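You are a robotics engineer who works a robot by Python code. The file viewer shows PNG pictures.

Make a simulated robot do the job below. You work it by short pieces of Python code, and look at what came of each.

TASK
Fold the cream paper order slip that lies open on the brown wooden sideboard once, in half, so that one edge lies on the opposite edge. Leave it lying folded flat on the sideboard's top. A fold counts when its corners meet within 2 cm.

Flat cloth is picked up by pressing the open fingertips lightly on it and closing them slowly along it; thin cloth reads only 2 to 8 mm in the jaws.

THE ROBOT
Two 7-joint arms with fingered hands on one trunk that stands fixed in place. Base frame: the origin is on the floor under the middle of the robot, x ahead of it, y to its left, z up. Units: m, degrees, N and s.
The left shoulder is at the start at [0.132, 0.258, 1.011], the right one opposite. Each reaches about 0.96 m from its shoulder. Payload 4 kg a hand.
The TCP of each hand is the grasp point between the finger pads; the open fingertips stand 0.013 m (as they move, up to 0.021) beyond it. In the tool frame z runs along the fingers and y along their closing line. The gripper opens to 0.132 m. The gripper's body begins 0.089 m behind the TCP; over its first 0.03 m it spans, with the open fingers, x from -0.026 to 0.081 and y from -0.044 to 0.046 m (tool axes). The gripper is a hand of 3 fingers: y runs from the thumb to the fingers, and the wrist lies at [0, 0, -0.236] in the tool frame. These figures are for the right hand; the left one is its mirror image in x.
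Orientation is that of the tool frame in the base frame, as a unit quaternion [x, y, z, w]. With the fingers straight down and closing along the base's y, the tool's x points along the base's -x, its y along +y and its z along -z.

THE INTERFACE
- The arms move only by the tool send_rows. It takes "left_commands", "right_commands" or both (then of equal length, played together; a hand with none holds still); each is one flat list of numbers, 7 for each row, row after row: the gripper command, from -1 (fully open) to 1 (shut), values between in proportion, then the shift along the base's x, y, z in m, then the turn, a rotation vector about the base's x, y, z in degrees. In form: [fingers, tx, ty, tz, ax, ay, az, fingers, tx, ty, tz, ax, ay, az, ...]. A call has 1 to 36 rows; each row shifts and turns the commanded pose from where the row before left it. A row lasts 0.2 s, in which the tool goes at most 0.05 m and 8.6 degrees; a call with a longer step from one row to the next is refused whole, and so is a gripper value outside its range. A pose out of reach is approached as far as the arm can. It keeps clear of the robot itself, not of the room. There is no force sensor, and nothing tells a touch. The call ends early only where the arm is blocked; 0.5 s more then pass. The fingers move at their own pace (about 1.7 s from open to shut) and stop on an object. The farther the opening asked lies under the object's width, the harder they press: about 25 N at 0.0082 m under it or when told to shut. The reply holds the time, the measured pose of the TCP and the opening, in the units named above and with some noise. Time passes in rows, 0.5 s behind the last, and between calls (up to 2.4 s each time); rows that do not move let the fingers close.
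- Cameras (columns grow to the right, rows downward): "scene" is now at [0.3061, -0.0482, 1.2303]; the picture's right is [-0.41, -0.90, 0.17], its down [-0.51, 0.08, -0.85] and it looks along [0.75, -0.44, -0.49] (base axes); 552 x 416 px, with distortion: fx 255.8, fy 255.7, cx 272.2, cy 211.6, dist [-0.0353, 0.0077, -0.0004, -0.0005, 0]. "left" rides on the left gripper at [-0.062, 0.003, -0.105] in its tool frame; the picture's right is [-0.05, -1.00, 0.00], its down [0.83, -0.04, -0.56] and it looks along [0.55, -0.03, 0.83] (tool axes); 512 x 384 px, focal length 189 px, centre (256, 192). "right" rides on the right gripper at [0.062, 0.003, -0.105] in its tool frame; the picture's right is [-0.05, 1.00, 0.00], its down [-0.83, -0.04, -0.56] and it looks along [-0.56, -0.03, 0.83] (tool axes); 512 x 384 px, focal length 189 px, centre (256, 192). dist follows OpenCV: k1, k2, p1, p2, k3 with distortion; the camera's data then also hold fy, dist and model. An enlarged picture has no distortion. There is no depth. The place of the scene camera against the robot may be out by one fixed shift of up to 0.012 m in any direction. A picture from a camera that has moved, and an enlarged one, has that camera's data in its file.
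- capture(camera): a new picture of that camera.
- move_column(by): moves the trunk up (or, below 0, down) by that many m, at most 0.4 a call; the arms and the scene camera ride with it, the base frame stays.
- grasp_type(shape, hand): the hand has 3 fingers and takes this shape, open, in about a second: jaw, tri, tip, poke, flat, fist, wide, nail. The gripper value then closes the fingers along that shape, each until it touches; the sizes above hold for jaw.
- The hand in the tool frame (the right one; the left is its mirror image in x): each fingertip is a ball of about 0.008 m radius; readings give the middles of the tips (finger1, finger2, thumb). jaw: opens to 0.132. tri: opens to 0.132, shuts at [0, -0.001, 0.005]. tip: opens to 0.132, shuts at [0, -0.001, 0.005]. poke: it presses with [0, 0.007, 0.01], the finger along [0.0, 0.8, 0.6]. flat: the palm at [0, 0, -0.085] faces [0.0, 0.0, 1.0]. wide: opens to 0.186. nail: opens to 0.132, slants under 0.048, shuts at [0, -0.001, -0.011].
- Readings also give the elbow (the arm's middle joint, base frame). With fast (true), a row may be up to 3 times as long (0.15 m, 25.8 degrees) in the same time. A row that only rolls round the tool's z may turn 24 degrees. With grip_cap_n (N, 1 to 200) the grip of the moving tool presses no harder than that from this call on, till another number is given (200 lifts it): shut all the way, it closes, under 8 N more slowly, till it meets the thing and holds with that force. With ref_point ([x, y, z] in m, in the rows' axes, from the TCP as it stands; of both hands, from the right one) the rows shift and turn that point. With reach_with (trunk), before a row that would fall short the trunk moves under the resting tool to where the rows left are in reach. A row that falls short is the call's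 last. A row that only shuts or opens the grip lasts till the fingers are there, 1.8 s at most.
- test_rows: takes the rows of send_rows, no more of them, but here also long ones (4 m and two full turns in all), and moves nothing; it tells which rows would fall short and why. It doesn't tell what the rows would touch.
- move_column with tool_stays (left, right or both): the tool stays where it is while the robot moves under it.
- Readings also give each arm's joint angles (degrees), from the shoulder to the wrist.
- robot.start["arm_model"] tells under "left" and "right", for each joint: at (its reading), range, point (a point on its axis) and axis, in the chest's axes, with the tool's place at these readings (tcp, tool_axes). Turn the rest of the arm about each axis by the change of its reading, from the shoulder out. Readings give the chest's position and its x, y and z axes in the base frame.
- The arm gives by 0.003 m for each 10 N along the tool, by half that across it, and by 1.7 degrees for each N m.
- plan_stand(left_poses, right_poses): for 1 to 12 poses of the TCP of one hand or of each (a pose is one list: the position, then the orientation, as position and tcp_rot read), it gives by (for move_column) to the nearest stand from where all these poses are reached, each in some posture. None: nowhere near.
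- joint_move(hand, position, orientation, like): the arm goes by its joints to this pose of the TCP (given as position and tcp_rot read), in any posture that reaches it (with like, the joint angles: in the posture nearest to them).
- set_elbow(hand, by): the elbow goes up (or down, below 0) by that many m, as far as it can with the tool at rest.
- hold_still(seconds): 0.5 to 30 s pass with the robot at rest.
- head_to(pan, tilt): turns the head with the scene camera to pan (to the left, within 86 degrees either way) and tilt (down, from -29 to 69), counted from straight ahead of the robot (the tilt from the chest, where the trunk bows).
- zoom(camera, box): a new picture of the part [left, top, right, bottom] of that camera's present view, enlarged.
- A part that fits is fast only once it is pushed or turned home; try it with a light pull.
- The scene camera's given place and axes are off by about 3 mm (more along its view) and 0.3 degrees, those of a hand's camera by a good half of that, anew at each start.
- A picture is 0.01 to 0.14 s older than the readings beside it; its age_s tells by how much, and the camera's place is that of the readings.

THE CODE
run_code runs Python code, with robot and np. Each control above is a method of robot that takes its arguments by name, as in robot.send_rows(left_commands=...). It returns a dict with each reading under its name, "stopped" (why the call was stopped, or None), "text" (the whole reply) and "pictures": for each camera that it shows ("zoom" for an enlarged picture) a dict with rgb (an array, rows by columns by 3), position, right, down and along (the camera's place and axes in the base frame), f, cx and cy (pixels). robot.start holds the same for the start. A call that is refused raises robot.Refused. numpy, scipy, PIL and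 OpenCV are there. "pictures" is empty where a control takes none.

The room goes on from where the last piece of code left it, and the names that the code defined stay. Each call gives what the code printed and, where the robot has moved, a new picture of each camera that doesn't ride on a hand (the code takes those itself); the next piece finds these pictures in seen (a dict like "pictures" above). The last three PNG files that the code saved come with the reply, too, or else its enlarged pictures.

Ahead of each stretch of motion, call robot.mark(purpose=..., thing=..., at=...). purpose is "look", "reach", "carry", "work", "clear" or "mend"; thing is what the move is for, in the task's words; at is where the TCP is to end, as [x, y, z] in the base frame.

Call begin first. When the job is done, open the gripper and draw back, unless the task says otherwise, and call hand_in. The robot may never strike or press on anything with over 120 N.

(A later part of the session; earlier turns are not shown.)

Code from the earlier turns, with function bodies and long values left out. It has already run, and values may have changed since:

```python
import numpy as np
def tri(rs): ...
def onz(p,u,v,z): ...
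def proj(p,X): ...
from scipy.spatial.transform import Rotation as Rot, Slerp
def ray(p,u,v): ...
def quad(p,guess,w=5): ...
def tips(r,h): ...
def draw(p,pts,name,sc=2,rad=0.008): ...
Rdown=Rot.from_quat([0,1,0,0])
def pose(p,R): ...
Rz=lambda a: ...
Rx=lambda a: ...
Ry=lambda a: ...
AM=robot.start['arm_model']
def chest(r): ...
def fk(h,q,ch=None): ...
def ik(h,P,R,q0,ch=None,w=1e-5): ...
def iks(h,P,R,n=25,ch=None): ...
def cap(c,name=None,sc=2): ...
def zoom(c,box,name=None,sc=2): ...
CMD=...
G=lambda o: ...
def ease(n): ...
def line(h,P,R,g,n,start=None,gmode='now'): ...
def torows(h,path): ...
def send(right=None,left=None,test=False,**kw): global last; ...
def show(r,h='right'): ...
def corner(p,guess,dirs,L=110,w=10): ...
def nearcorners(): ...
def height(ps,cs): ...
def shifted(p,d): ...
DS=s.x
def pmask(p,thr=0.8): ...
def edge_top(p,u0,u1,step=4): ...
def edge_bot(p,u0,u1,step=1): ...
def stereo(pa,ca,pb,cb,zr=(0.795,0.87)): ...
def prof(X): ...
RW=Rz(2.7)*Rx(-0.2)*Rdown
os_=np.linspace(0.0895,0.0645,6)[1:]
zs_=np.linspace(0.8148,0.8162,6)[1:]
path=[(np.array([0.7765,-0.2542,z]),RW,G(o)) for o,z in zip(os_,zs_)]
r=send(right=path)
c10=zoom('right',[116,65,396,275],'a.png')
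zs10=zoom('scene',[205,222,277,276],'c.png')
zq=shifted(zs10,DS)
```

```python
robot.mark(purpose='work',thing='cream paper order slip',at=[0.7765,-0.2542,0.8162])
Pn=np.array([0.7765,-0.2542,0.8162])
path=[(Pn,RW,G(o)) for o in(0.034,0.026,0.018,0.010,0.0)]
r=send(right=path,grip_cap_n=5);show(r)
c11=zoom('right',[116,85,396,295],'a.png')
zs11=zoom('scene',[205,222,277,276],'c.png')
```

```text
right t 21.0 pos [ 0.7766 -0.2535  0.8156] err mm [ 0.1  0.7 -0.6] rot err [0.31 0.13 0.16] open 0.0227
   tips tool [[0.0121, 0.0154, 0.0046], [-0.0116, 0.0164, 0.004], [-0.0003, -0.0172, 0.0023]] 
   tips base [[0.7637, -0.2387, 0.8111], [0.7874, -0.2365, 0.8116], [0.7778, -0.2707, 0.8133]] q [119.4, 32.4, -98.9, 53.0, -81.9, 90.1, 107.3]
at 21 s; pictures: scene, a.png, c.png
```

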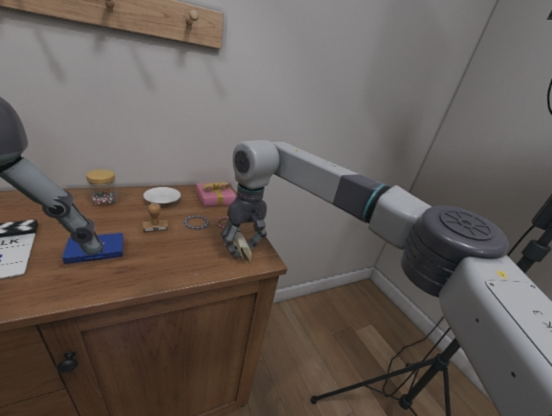

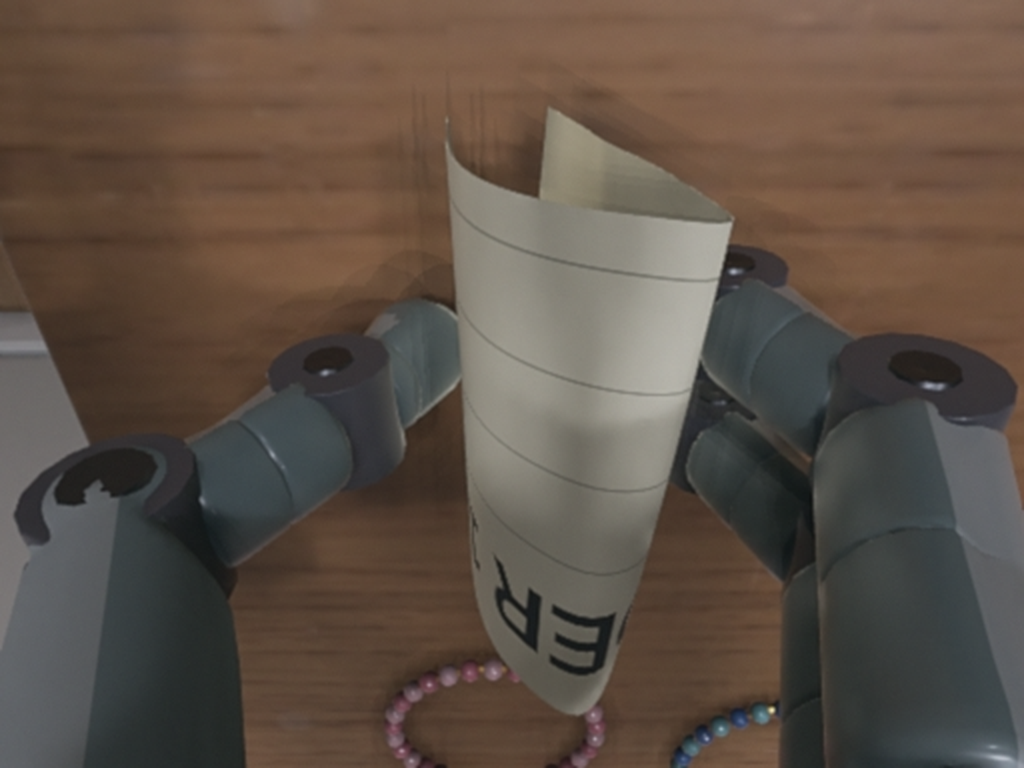

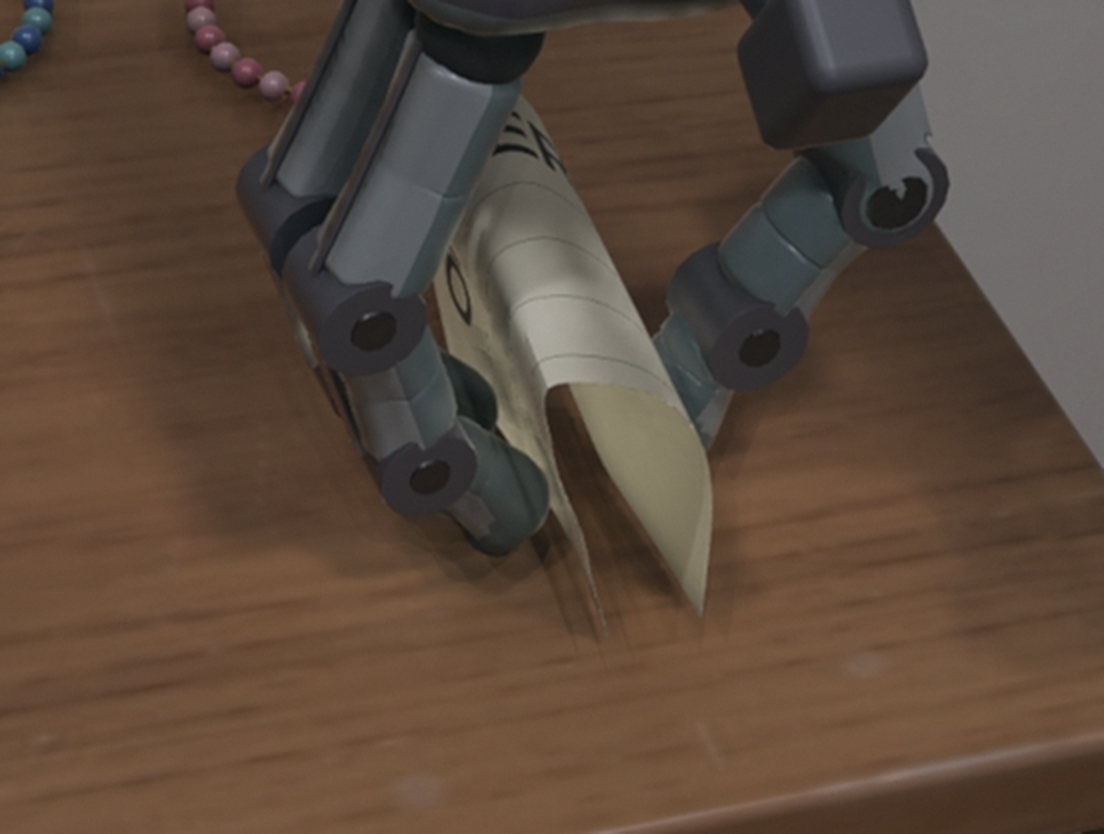

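```python
Rl=Rz(2.7)*Ry(-90)*Rdown
print(Rl.as_matrix())
Pl=np.array([0.70,-0.25,0.856])
q=np.array(AM['left']['at']);P0=np.array(robot.start['left_position'])
for s in np.linspace(0.1,1,10):
    q,e=ik('left',P0+(Pl-P0)*s,Rot.from_rotvec((Rl*Rdown.inv()).as_rotvec()*s)*Rdown,q);print(np.round(q),round(e,4),fk('left',q)[2][3],fk('left',q)[2][5])
d=Pl-CMD['left'][0];rv=(Rl*CMD['left'][1].inv()).as_rotvec(degrees=True)
print(robot.test_rows(left_commands=[0,*map(float,d),*map(float,rv),0,0.045,0,0,0,0,0])['text'])
```

```text
[[-0.     -0.0471  0.9989]
 [-0.      0.9989  0.0471]
 [-1.      0.     -0.    ]]
[129.  26. -75.  88. -83. 109. -26.] 0.0 [0.4314 0.3816 1.1155] [0.5354 0.051  1.2561]
[130.  24. -77.  91. -90. 103. -22.] 0.0 [0.4369 0.3652 1.1178] [0.5135 0.0164 1.2289]
[130.  20. -80.  94. -98.  98. -17.] 0.0 [0.4427 0.3443 1.1199] [ 0.4934 -0.0183  1.1962]
[ 130.   15.  -83.   95. -107.   95.  -12.] 0.0 [0.4483 0.3183 1.1213] [ 0.476  -0.0531  1.1583]
[ 130.   10.  -87.   95. -116.   92.   -6.] 0.0 [0.4529 0.2866 1.1211] [ 0.462  -0.0878  1.1157]
[ 130.    4.  -91.   93. -126.   90.    1.] 0.0 [0.4552 0.2492 1.1176] [ 0.4522 -0.1226  1.0689]
[ 129.   -3.  -96.   90. -135.   90.    7.] 0.0 [0.454  0.2071 1.1091] [ 0.447  -0.1574  1.0188]
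[ 127.  -11. -101.   84. -145.   90.   12.] 0.0 [0.4479 0.1619 1.0938] [ 0.4471 -0.1921  0.966 ]
[ 124.  -20. -107.   75. -153.   90.   16.] 0.0 [0.4354 0.1151 1.0696] [ 0.4526 -0.2267  0.9114]
[ 119.  -22. -108.   71. -163.   88.   17.] 0.0214 [0.4335 0.1028 1.0413] [ 0.4635 -0.2351  0.875 ]
left hand would fall short: row 1, 2 (row 1: the arm would meet the robot's body; short by 0.048 m and 10.0 degrees; another posture of the arm reaches the last pose; with reach_with the robot looks for a place from which the rows are in reach)
left fingertips at the last pose, as now bent (base frame): [[0.746, -0.175, 0.869], [0.746, -0.175, 0.845], [0.752, -0.324, 0.857]]
at 21 s; pictures: scene
```

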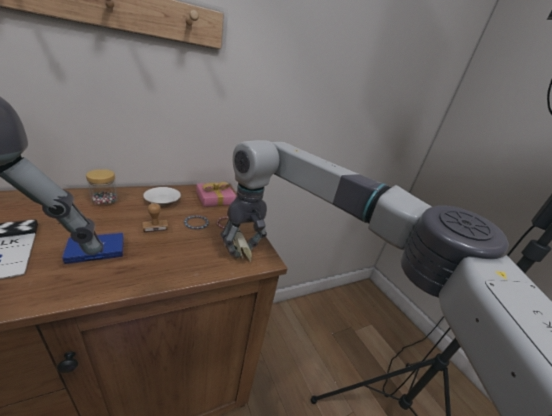

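```python
Cc=np.array([0.782,-0.240,0.8262])
for az in(-25,-35,-45,-55):
    u=Rz(az).apply([1,0,0]);Rl=Rz(az)*Ry(-90)*Rdown
    Pl=Cc-u*0.035+np.array([0,0,0.040]);Ppre=Pl-u*0.05
    q=np.array(AM['left']['at'])
    for s in np.linspace(0.1,1,10):
        q,e=ik('left',P0+(Ppre-P0)*s,Rot.from_rotvec((Rl*Rdown.inv()).as_rotvec()*s)*Rdown,q)
    q,e=ik('left',Pl,Rl,q);print(az,np.round(q),round(e,4),fk('left',q)[2][3],fk('left',q)[2][5])
    lp=line('left',Ppre,Rl,0.3,20);lp+=line('left',Pl,Rl,0.3,4,start=lp[-1])
    rp=line('right',Cc,Rz(az)*Rdown,1,20);rp+=[rp[-1]]*4
    print(send(right=rp,left=lp,test=True)['text'])
```

```text
-25 [ 140.  -22. -133.   81. -163.   60.   48.] 0.0014 [0.4118 0.1092 1.1363] [ 0.5355 -0.1261  0.8679]
left hand would fall short: row 19, 21, 22, 23, 24 (row 19: the arm would meet the robot's body; short by 0.005 m and 1.0 degrees; another posture of the arm reaches the last pose; with reach_with the robot looks for a place from which the rows are in reach)
left fingertips at the last pose, as now bent (base frame): [[0.785, -0.159, 0.879], [0.785, -0.159, 0.855], [0.722, -0.294, 0.867]]
right fingertips at the last pose, as now bent (base frame): [[0.778, -0.221, 0.822], [0.8, -0.23, 0.822], [0.775, -0.256, 0.824]]
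-35 [ 145.  -22. -136.   84. -163.   51.   54.] 0.0248 [0.3989 0.1103 1.1631] [ 0.5465 -0.1049  0.8898]
left hand would fall short: row 16, 17, 18, 19, 23 (row 16: joint 5 at its end (1 is at the shoulder); short by 0.006 m and 2.0 degrees; another posture of the arm reaches the last pose; with reach_with the robot looks for a place from which the rows are in reach)
left fingertips at the last pose, as now bent (base frame): [[0.799, -0.162, 0.879], [0.799, -0.162, 0.855], [0.713, -0.283, 0.867]]
right fingertips at the last pose, as now bent (base frame): [[0.781, -0.22, 0.822], [0.802, -0.233, 0.822], [0.772, -0.254, 0.824]]
-45 [  70.    6.  -52.   82. -163.   19.  -67.] 0.0 [0.3972 0.2697 0.7992] [ 0.5901 -0.0482  0.8662]
every row is in reach
left fingertips at the last pose, as now bent (base frame): [[0.813, -0.166, 0.879], [0.813, -0.166, 0.855], [0.707, -0.27, 0.867]]
right fingertips at the last pose, as now bent (base frame): [[0.785, -0.221, 0.822], [0.802, -0.237, 0.822], [0.77, -0.252, 0.824]]
-55 [  91.   15.  -75.   77. -159.    6.  -43.] 0.0 [0.4479 0.3133 0.8989] [ 0.6263 -0.0178  0.8662]
every row is in reach
left fingertips at the last pose, as now bent (base frame): [[0.825, -0.172, 0.879], [0.825, -0.172, 0.855], [0.702, -0.257, 0.867]]
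right fingertips at the last pose, as now bent (base frame): [[0.788, -0.221, 0.822], [0.803, -0.24, 0.822], [0.768, -0.25, 0.824]]
at 21 s; pictures: scene
```

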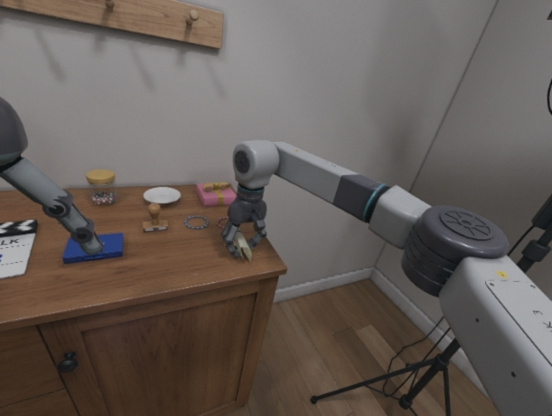

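```python
robot.mark(purpose='reach',thing='cream paper order slip (its fold)',at=[0.757,-0.215,0.866])
r=robot.grasp_type(shape='tip',hand='left');show(r,'left');show(r,'right');print(r['left_shape'])
c12=zoom('right',[116,85,396,295],'a.png')
zs12=zoom('scene',[205,222,277,276],'c.png')
cl=cap('left','b.png')
```

```text
left t 21.9 pos [0.5578 0.0848 1.0403] err mm [-0.4 -0.7 -0.9] rot err [0.   0.11 0.  ] open 0.1318
   tips tool [[-0.0118, 0.0737, 0.0053], [0.0119, 0.0735, 0.0049], [0.0008, -0.0749, 0.0036]] 
   tips base [[0.5696, 0.1585, 1.035], [0.5459, 0.1583, 1.0354], [0.557, 0.0099, 1.0367]] q [129.0, 29.2, -73.8, 85.7, -75.5, 115.1, -28.1]
right t 21.9 pos [ 0.7766 -0.2535  0.8156] err mm [ 0.1  0.7 -0.6] rot err [0.31 0.13 0.16] open 0.0134
   tips tool [[0.0119, 0.0117, 0.004], [-0.0121, 0.0121, 0.004], [-0.0004, -0.0114, 0.0019]] 
   tips base [[0.7641, -0.2424, 0.8116], [0.7881, -0.2408, 0.8116], [0.7776, -0.2649, 0.8137]] q [119.4, 32.4, -98.9, 53.0, -81.9, 90.1, 107.3]
tip
at 22 s; pictures: scene, a.png, c.png, b.png
```

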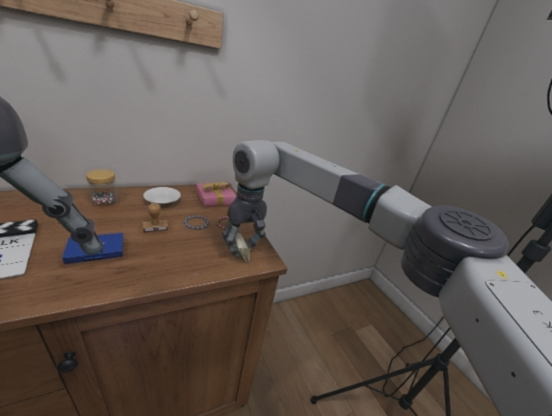

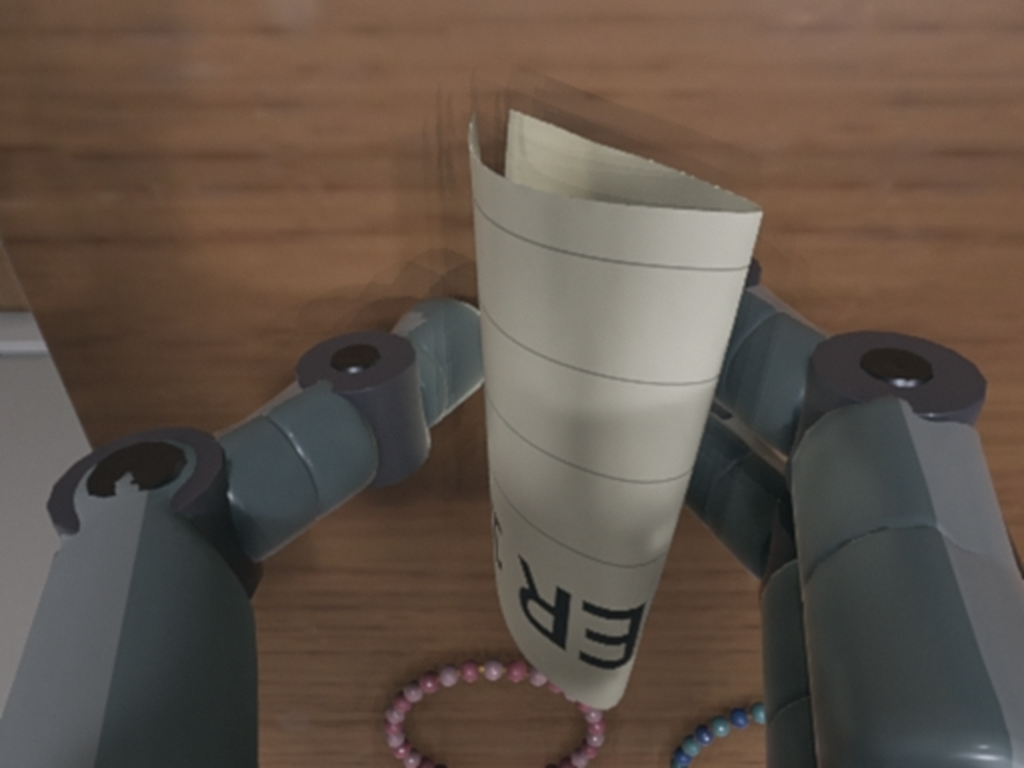

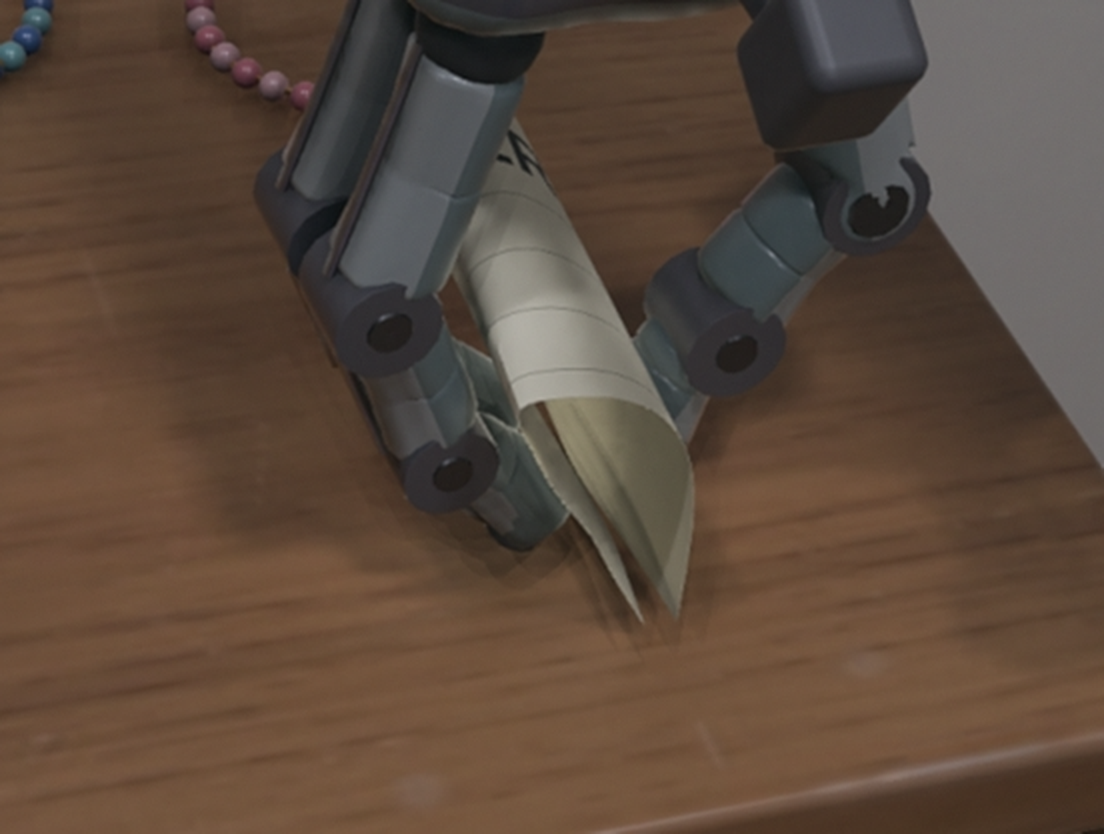

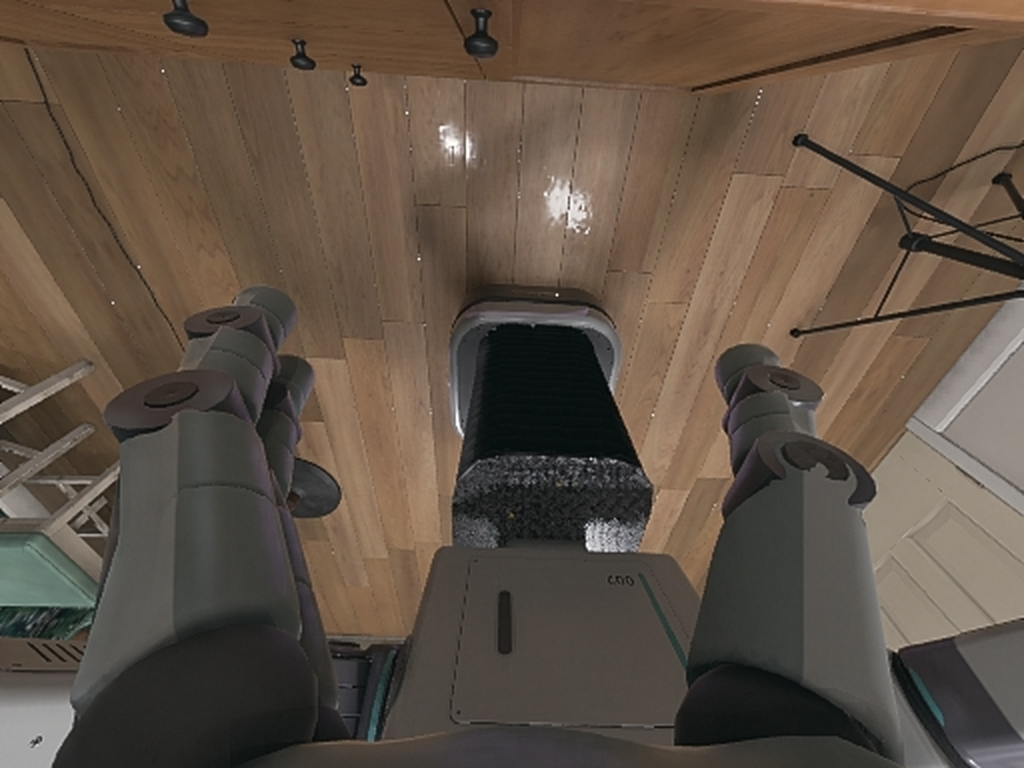

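```python
AZ=-47
u=Rz(AZ).apply([1,0,0]);RR=Rz(AZ)*Rdown
Cc=np.array([0.785,-0.238,0.8262])
Rl=Rz(AZ)*Ry(-82)*Rdown
Ppre=Cc-u*0.085+np.array([0,0,0.036])+Rz(AZ).apply([0,0.008,0])
lp=line('left',Ppre,Rl,G(0.05),22)
rp=[tuple(CMD['right'])]*8
rp+=line('right',Cc,RR,1,14)
# lift early so that the edges do not scrape
for i in range(8,22):
    Pp=rp[i][0].copy();Pp[2]=0.8162+0.010*min(1,(i-7)/5);rp[i]=(Pp,rp[i][1],1)
print(send(right=rp,left=lp,test=True)['text'])
```

```text
every row is in reach
left fingertips at the last pose, as now bent (base frame): [[0.791, -0.124, 0.874], [0.788, -0.121, 0.85], [0.68, -0.223, 0.862]]
right fingertips at the last pose, as now bent (base frame): [[0.786, -0.221, 0.822], [0.802, -0.239, 0.822], [0.776, -0.246, 0.824]]
at 22 s; pictures: scene
```

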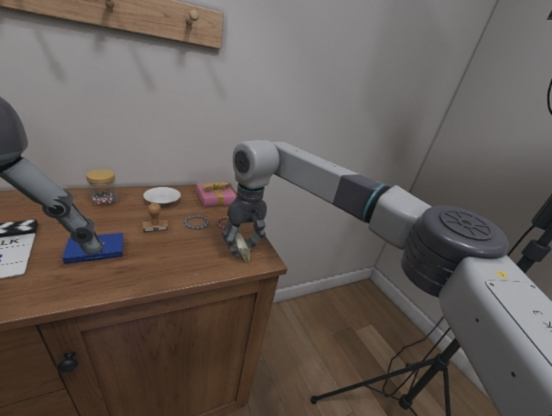

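```python
r=send(right=rp,left=lp);show(r,'left');show(r,'right')
c13=zoom('right',[116,85,396,295],'a.png')
l13=cap('left','b.png')
zs13=zoom('scene',[175,205,283,286],'c.png')
```

```text
left t 27.7 pos [ 0.7311 -0.168   0.8634] err mm [-1.8  2.4  1.2] rot err [ 0.04 -0.06  0.04] open 0.0488
   tips tool [[-0.0124, 0.0331, 0.0051], [0.0124, 0.0335, 0.0052], [0.0002, -0.0343, 0.005]] 
   tips base [[0.7599, -0.1504, 0.875], [0.7579, -0.1476, 0.8504], [0.7094, -0.195, 0.8625]] q [93.7, 22.6, -77.0, 96.0, -163.9, 27.9, -32.4]
right t 27.7 pos [ 0.784  -0.2374  0.8264] err mm [-1.   0.6  0.2] rot err [ 0.09  0.21 -0.03] open 0.0004
   tips tool [[0.012, 0.0063, 0.0037], [-0.0119, 0.0056, 0.0043], [0.0, -0.0069, 0.003]] 
   tips base [[0.7804, -0.2243, 0.8227], [0.7962, -0.2423, 0.822], [0.7789, -0.2421, 0.8234]] q [122.0, 29.0, -101.8, 49.8, -78.8, 90.4, 156.8]
at 28 s; pictures: scene, a.png, b.png, c.png
```

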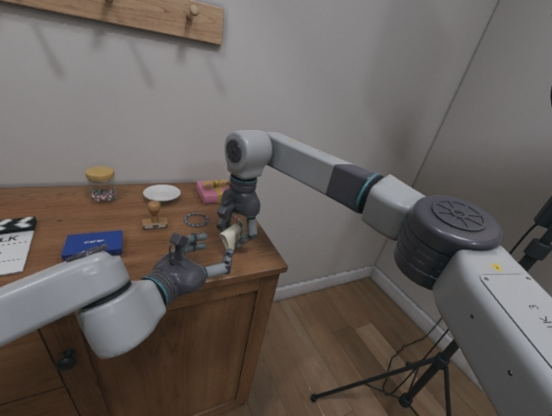

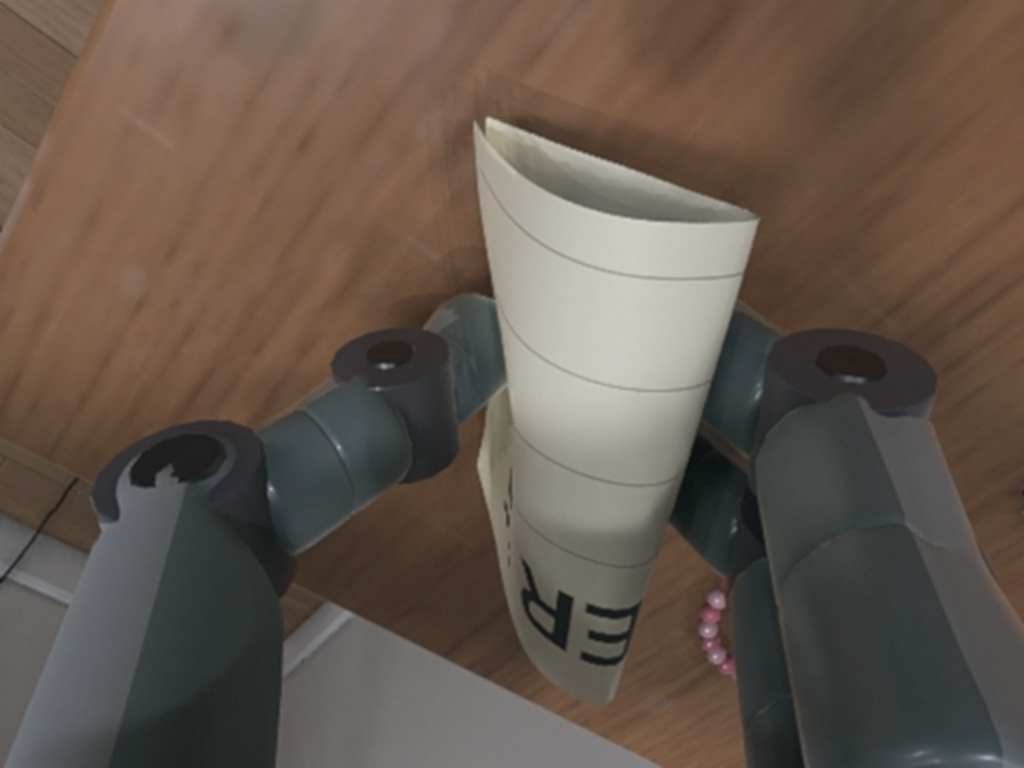

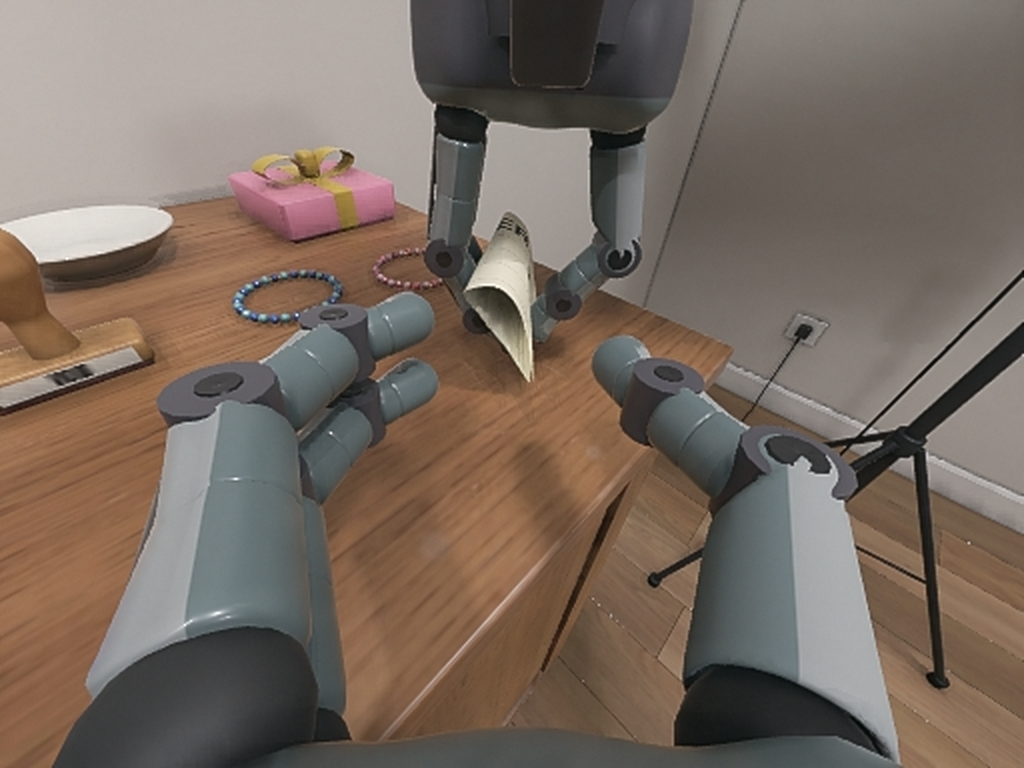

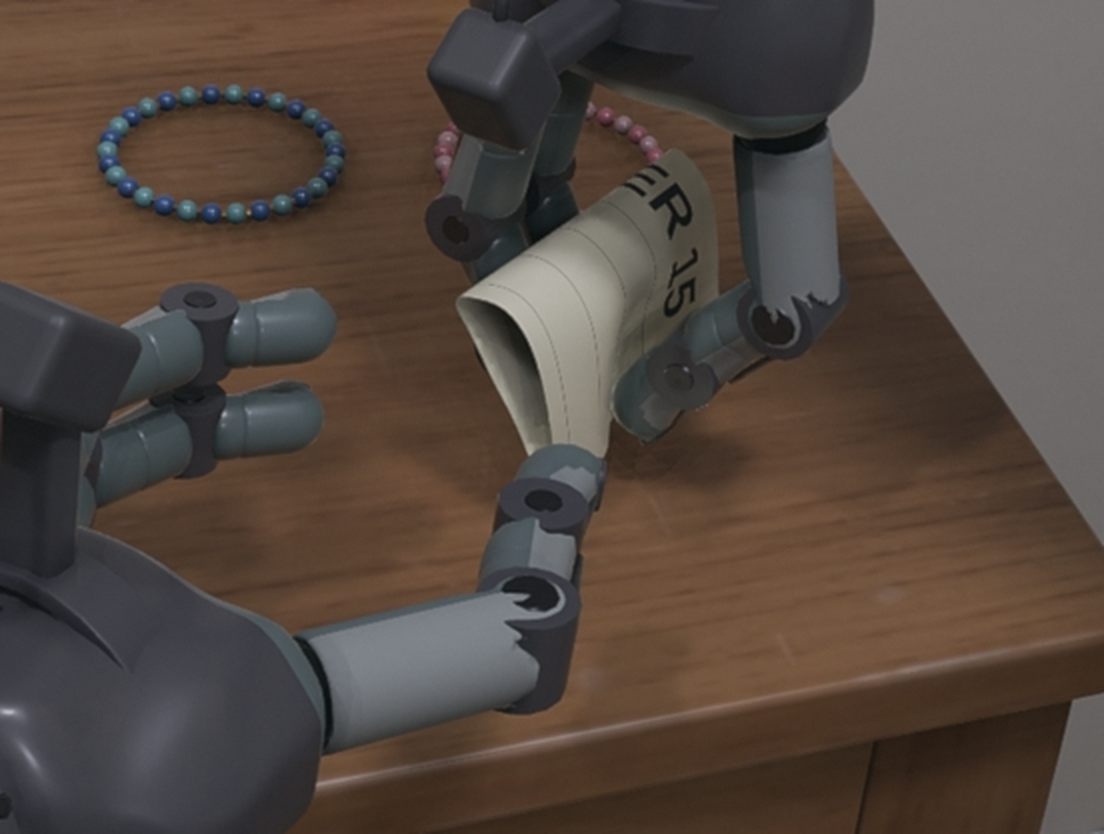

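```python
lz=zoom('left',[195,96,323,192+8],'a.png')
print(lz['rgb'].shape)
R13=r
```

```text
(384, 512, 3)
at 28 s; pictures: a.png
```

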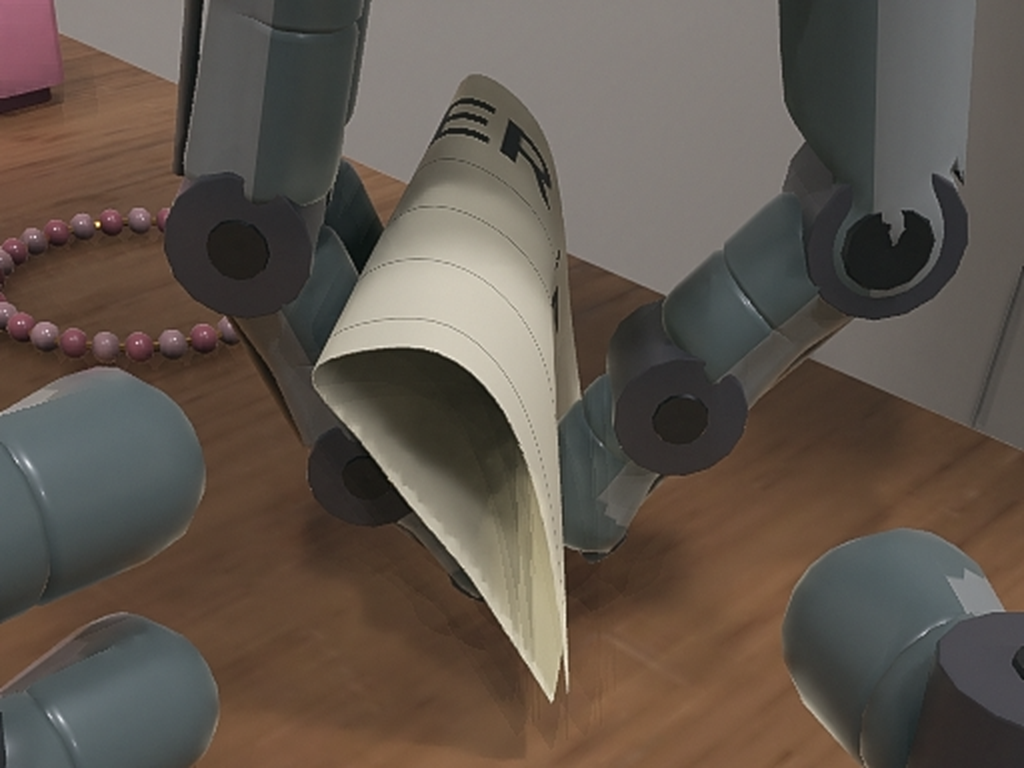

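```python
def T2(pa,a,pb,b): return tri([ray(pa,a[0]/2-.25,a[1]/2-.25),ray(pb,b[0]/2-.25,b[1]/2-.25)])
toR=lambda X:RR.inv().apply(np.array(X)-Cc)*1000
pts={}
for n,a,b in[('crease near',(759,218),(313,375)),('corner L',(488,117),(552,702)),('corner R',(474,120),(568,692)),('far apex',(607,702),(474,74))]:
    X,e=T2(c13,a,lz,b);pts[n]=X;print(n,X,e,np.round(toR(X),1))
print('scene check',T2(c13,(759,218),shifted(zs13,DS),(457,303)))
# near-edge profile on the plane x_tool = const
x0=toR(pts['crease near'])[0];nrm=RR.apply([1,0,0]);Aa=pts['crease near']
for b in[(313,375),(350,353),(400,346),(450,357),(490,392),(520,445),(543,520),(560,600),(567,680),(380,468),(450,565),(510,645)]:
    o,d=ray(lz,b[0]/2,b[1]/2);X=o+d*((Aa-o)@nrm)/(d@nrm);print(b,np.round(toR(X),1))
for n,b in[('PIP near finger hub',(238,249)),('DIP hub',(368,478))]:
    o,d=ray(lz,b[0]/2,b[1]/2);A2=Cc+nrm*0.023;X=o+d*((A2-o)@nrm)/(d@nrm);print(n,np.round(toR(X),1))
print('PIP tri',np.round(toR(T2(c13,(850,362),lz,(238,249))[0]),1),'thumb PIP',np.round(toR(T2(c13,(178,458),lz,(888,250))[0]),1),'thumb DIP',np.round(toR(T2(c13,(389,353),lz,(680,420))[0]),1))
print('L tips',np.round(toR(tips(R13,'left')),1))
```

```text
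crease near [ 0.7808 -0.1918  0.8605] [0.001, 0.001] [ 36.6  28.4 -34.3]
corner L [ 0.757  -0.2114  0.814 ] [0.0003, 0.0003] [38.6 -2.3 12.2]
corner R [ 0.7554 -0.2127  0.816 ] [0.0004, 0.0004] [38.6 -4.4 10.2]
far apex [ 0.8123 -0.2499  0.8749] [0.0005, 0.0005] [-27.3  11.8 -48.7]
scene check (array([ 0.7806, -0.1927,  0.859 ]), [0.0003, 0.0003])
(313, 375) [ 36.6  29.3 -34.7]
(350, 353) [ 36.6  24.9 -37.7]
(400, 346) [ 36.6  19.3 -38.8]
(450, 357) [ 36.6  13.5 -37.8]
(490, 392) [ 36.6   8.8 -33.6]
(520, 445) [ 36.6   4.8 -26.7]
(543, 520) [ 36.6   1.3 -16.1]
(560, 600) [36.6 -1.9 -3.8]
(567, 680) [36.6 -4.   9.9]
(380, 468) [ 36.6  21.6 -22.6]
(450, 565) [36.6 12.6 -8.6]
(510, 645) [36.6  4.2  4.1]
PIP near finger hub [ 23.   39.2 -43.3]
DIP hub [ 23.   24.1 -12.4]
PIP tri [ 23.   38.  -42.6] thumb PIP [ 14.5 -39.4 -43.3] thumb DIP [ 12.7 -18.  -17.6]
L tips [[ 81.2  41.4 -48.8]
 [ 84.6  41.8 -24.2]
 [ 83.  -26.  -36.3]]
at 28 s; pictures: none, as the robot has not moved
```

```python
lam=18
fromR=lambda v:Cc+RR.apply(np.array(v,float)/1000)
zt=Rz(AZ).apply(Ry(6).apply([1,0,0]))
nn=RR.apply([0,np.cos(np.radians(lam)),np.sin(np.radians(lam))]);nn-=zt*(nn@zt);nn/=np.linalg.norm(nn)
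Rl2=Rot.from_matrix(np.c_[np.cross(nn,zt),nn,zt])
Pl2=fromR([37.0,-1+33*np.sin(np.radians(lam)),4-33*np.cos(np.radians(lam))-0.5])
print(Pl2,np.round(toR(Pl2+Rl2.apply([[-.012,.030,.005],[.012,.030,.005],[0,-.031,.004]])),1))
robot.mark(purpose='reach',thing='cream paper order slip (its fold)',at=list(map(float,Pl2)))
Pmid=Pl2-zt*0.012
lp=line('left',Pmid,Rl2,G(0.044),7)
lp2=lp+line('left',Pl2,Rl2,G(0.044),3,start=lp[-1])
print(send(left=lp2,test=True)['text'])
q=np.array(R13['left_joint angles']);print(ik('left',Pl2,Rl2,q,chest(R13)))
```

```text
[ 0.7665 -0.2047  0.8541] [[ 31.8  41.4 -29.5]
 [ 34.2  34.1  -6.8]
 [ 32.  -20.3 -36.9]]
every row is in reach
left fingertips at the last pose, as now bent (base frame): [[0.795, -0.184, 0.856], [0.788, -0.187, 0.833], [0.746, -0.23, 0.865]]
(array([  88.2642,   13.4241,  -71.4132,   81.7773, -162.6688,   21.2987,
        -24.5781]), np.float64(7.241459191448082e-07))
at 28 s; pictures: scene
```

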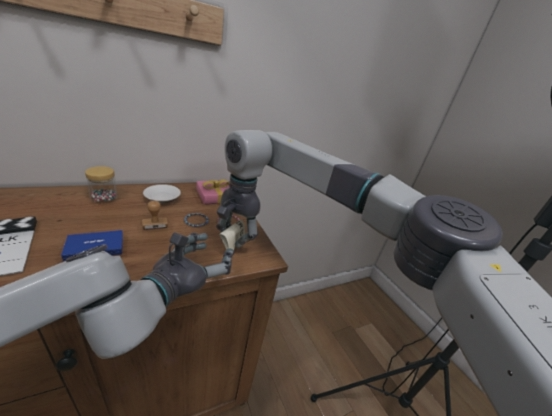

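```python
lp=line('left',Pl2-zt*0.003,Rl2,G(0.044),8)
r=send(left=lp);show(r,'left');show(r,'right')
print('L tips in R frame',np.round(toR(tips(r,'left')),1))
c14=zoom('right',[116,45,396,255],'a.png')
l14=zoom('left',[176,100,336,220],'b.png')
zs14=zoom('scene',[195,212,267,266],'c.png')
```

```text
left t 29.8 pos [ 0.7639 -0.2008  0.8556] err mm [-0.6  1.7  1.2] rot err [0.15 0.06 0.03] open 0.0435
   tips tool [[-0.0118, 0.0298, 0.0056], [0.0126, 0.0305, 0.0048], [-0.0002, -0.0314, 0.0038]] 
   tips base [[0.7912, -0.1832, 0.8571], [0.784, -0.1854, 0.8339], [0.7454, -0.2247, 0.8649]] q [80.3, 12.7, -62.1, 83.0, -154.8, 22.4, -42.2]
right t 29.8 pos [ 0.7838 -0.2376  0.8263] err mm [-1.2  0.4  0.1] rot err [0.09 0.21 0.08] open 0.0004
   tips tool [[0.012, 0.0063, 0.0037], [-0.0119, 0.0056, 0.0043], [0.0, -0.0069, 0.003]] 
   tips base [[0.7802, -0.2245, 0.8226], [0.796, -0.2425, 0.8219], [0.7787, -0.2423, 0.8233]] q [121.9, 29.0, -101.9, 49.7, -78.8, 90.3, 156.8]
L tips in R frame [[ 35.8  41.9 -30.9]
 [ 39.1  35.1  -7.7]
 [ 36.7 -19.9 -38.7]]
at 30 s; pictures: scene, a.png, b.png, c.png
```

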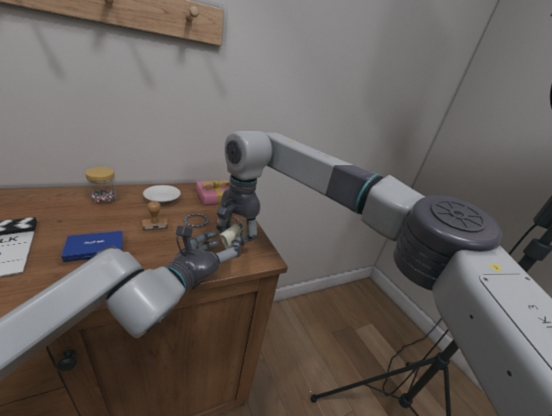

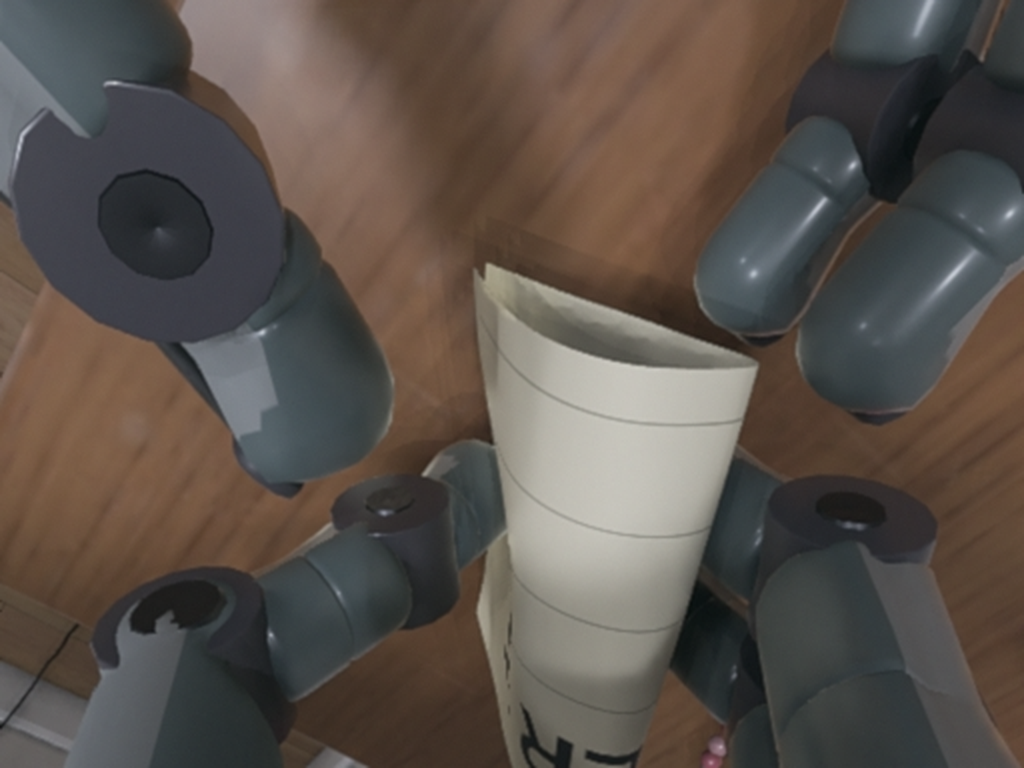

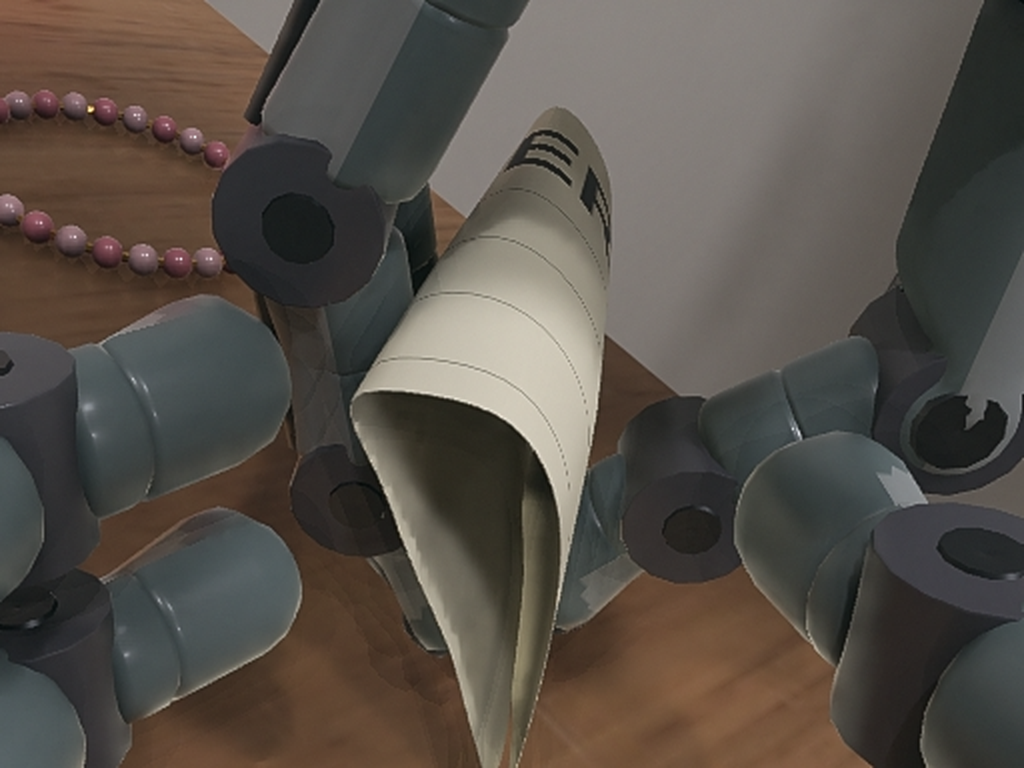

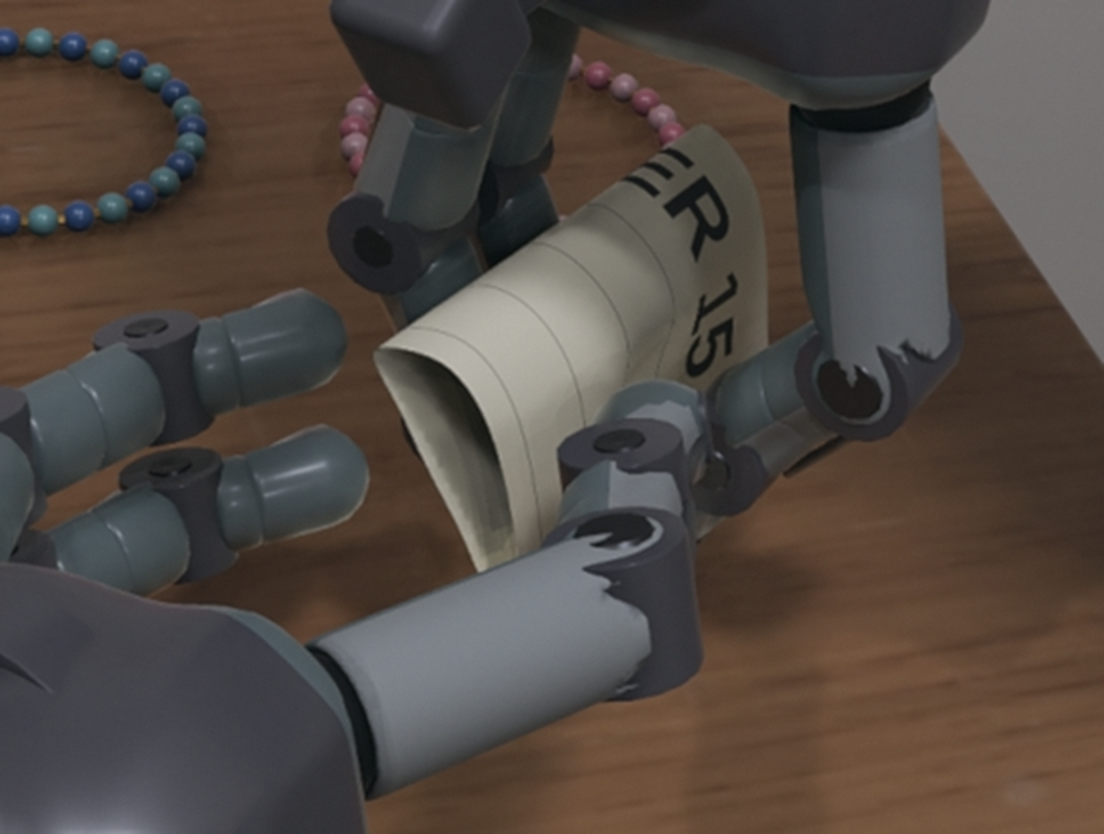

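```python
robot.mark(purpose='work',thing='cream paper order slip (its fold)',at=list(map(float,Pl2+zt*0.0035)))
dz=np.array([0,0,-0.0005])
lp=[(Pl2+zt*0.000+dz,Rl2,G(0.044)),(Pl2+zt*0.0015+dz,Rl2,G(0.044)),(Pl2+zt*0.0015+dz,Rl2,G(0.037)),(Pl2+zt*0.002+dz,Rl2,G(0.030)),(Pl2+zt*0.003+dz,Rl2,G(0.023)),(Pl2+zt*0.0035+dz,Rl2,G(0.016)),(Pl2+zt*0.0035+dz,Rl2,G(0.009))]
r=send(left=lp,grip_cap_n=8);show(r,'left');show(r,'right')
print('L tips in R frame',np.round(toR(tips(r,'left')),1))
c15=zoom('right',[116,65,396,275],'a.png')
l15=zoom('left',[166,95,346,230],'b.png')
zs15=zoom('scene',[195,212,267,266],'c.png')
```

```text
left t 33.6 pos [ 0.7691 -0.2073  0.854 ] err mm [ 0.2 -0.1  0.8] rot err [ 0.07  0.08 -0.04] open 0.013
   tips tool [[-0.0122, 0.0088, 0.0022], [0.0119, 0.0095, 0.0029], [0.0001, -0.008, 0.0007]] 
   tips base [[0.7801, -0.2013, 0.8626], [0.774, -0.2046, 0.8395], [0.7642, -0.2132, 0.8563]] q [80.8, 11.7, -62.4, 81.2, -154.6, 21.7, -42.3]
right t 33.6 pos [ 0.7838 -0.2378  0.8263] err mm [-1.2  0.2  0.1] rot err [ 0.2   0.16 -0.03] open 0.0003
   tips tool [[0.012, 0.0063, 0.0037], [-0.0119, 0.0056, 0.0043], [0.0, -0.0069, 0.003]] 
   tips base [[0.7802, -0.2247, 0.8227], [0.796, -0.2427, 0.8219], [0.7787, -0.2425, 0.8233]] q [121.9, 29.0, -101.9, 49.8, -78.8, 90.3, 156.8]
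L tips in R frame [[ 30.2  21.4 -36.4]
 [ 31.9  14.7 -13.3]
 [ 32.4   1.7 -30.1]]
at 34 s; pictures: scene, a.png, b.png, c.png
```

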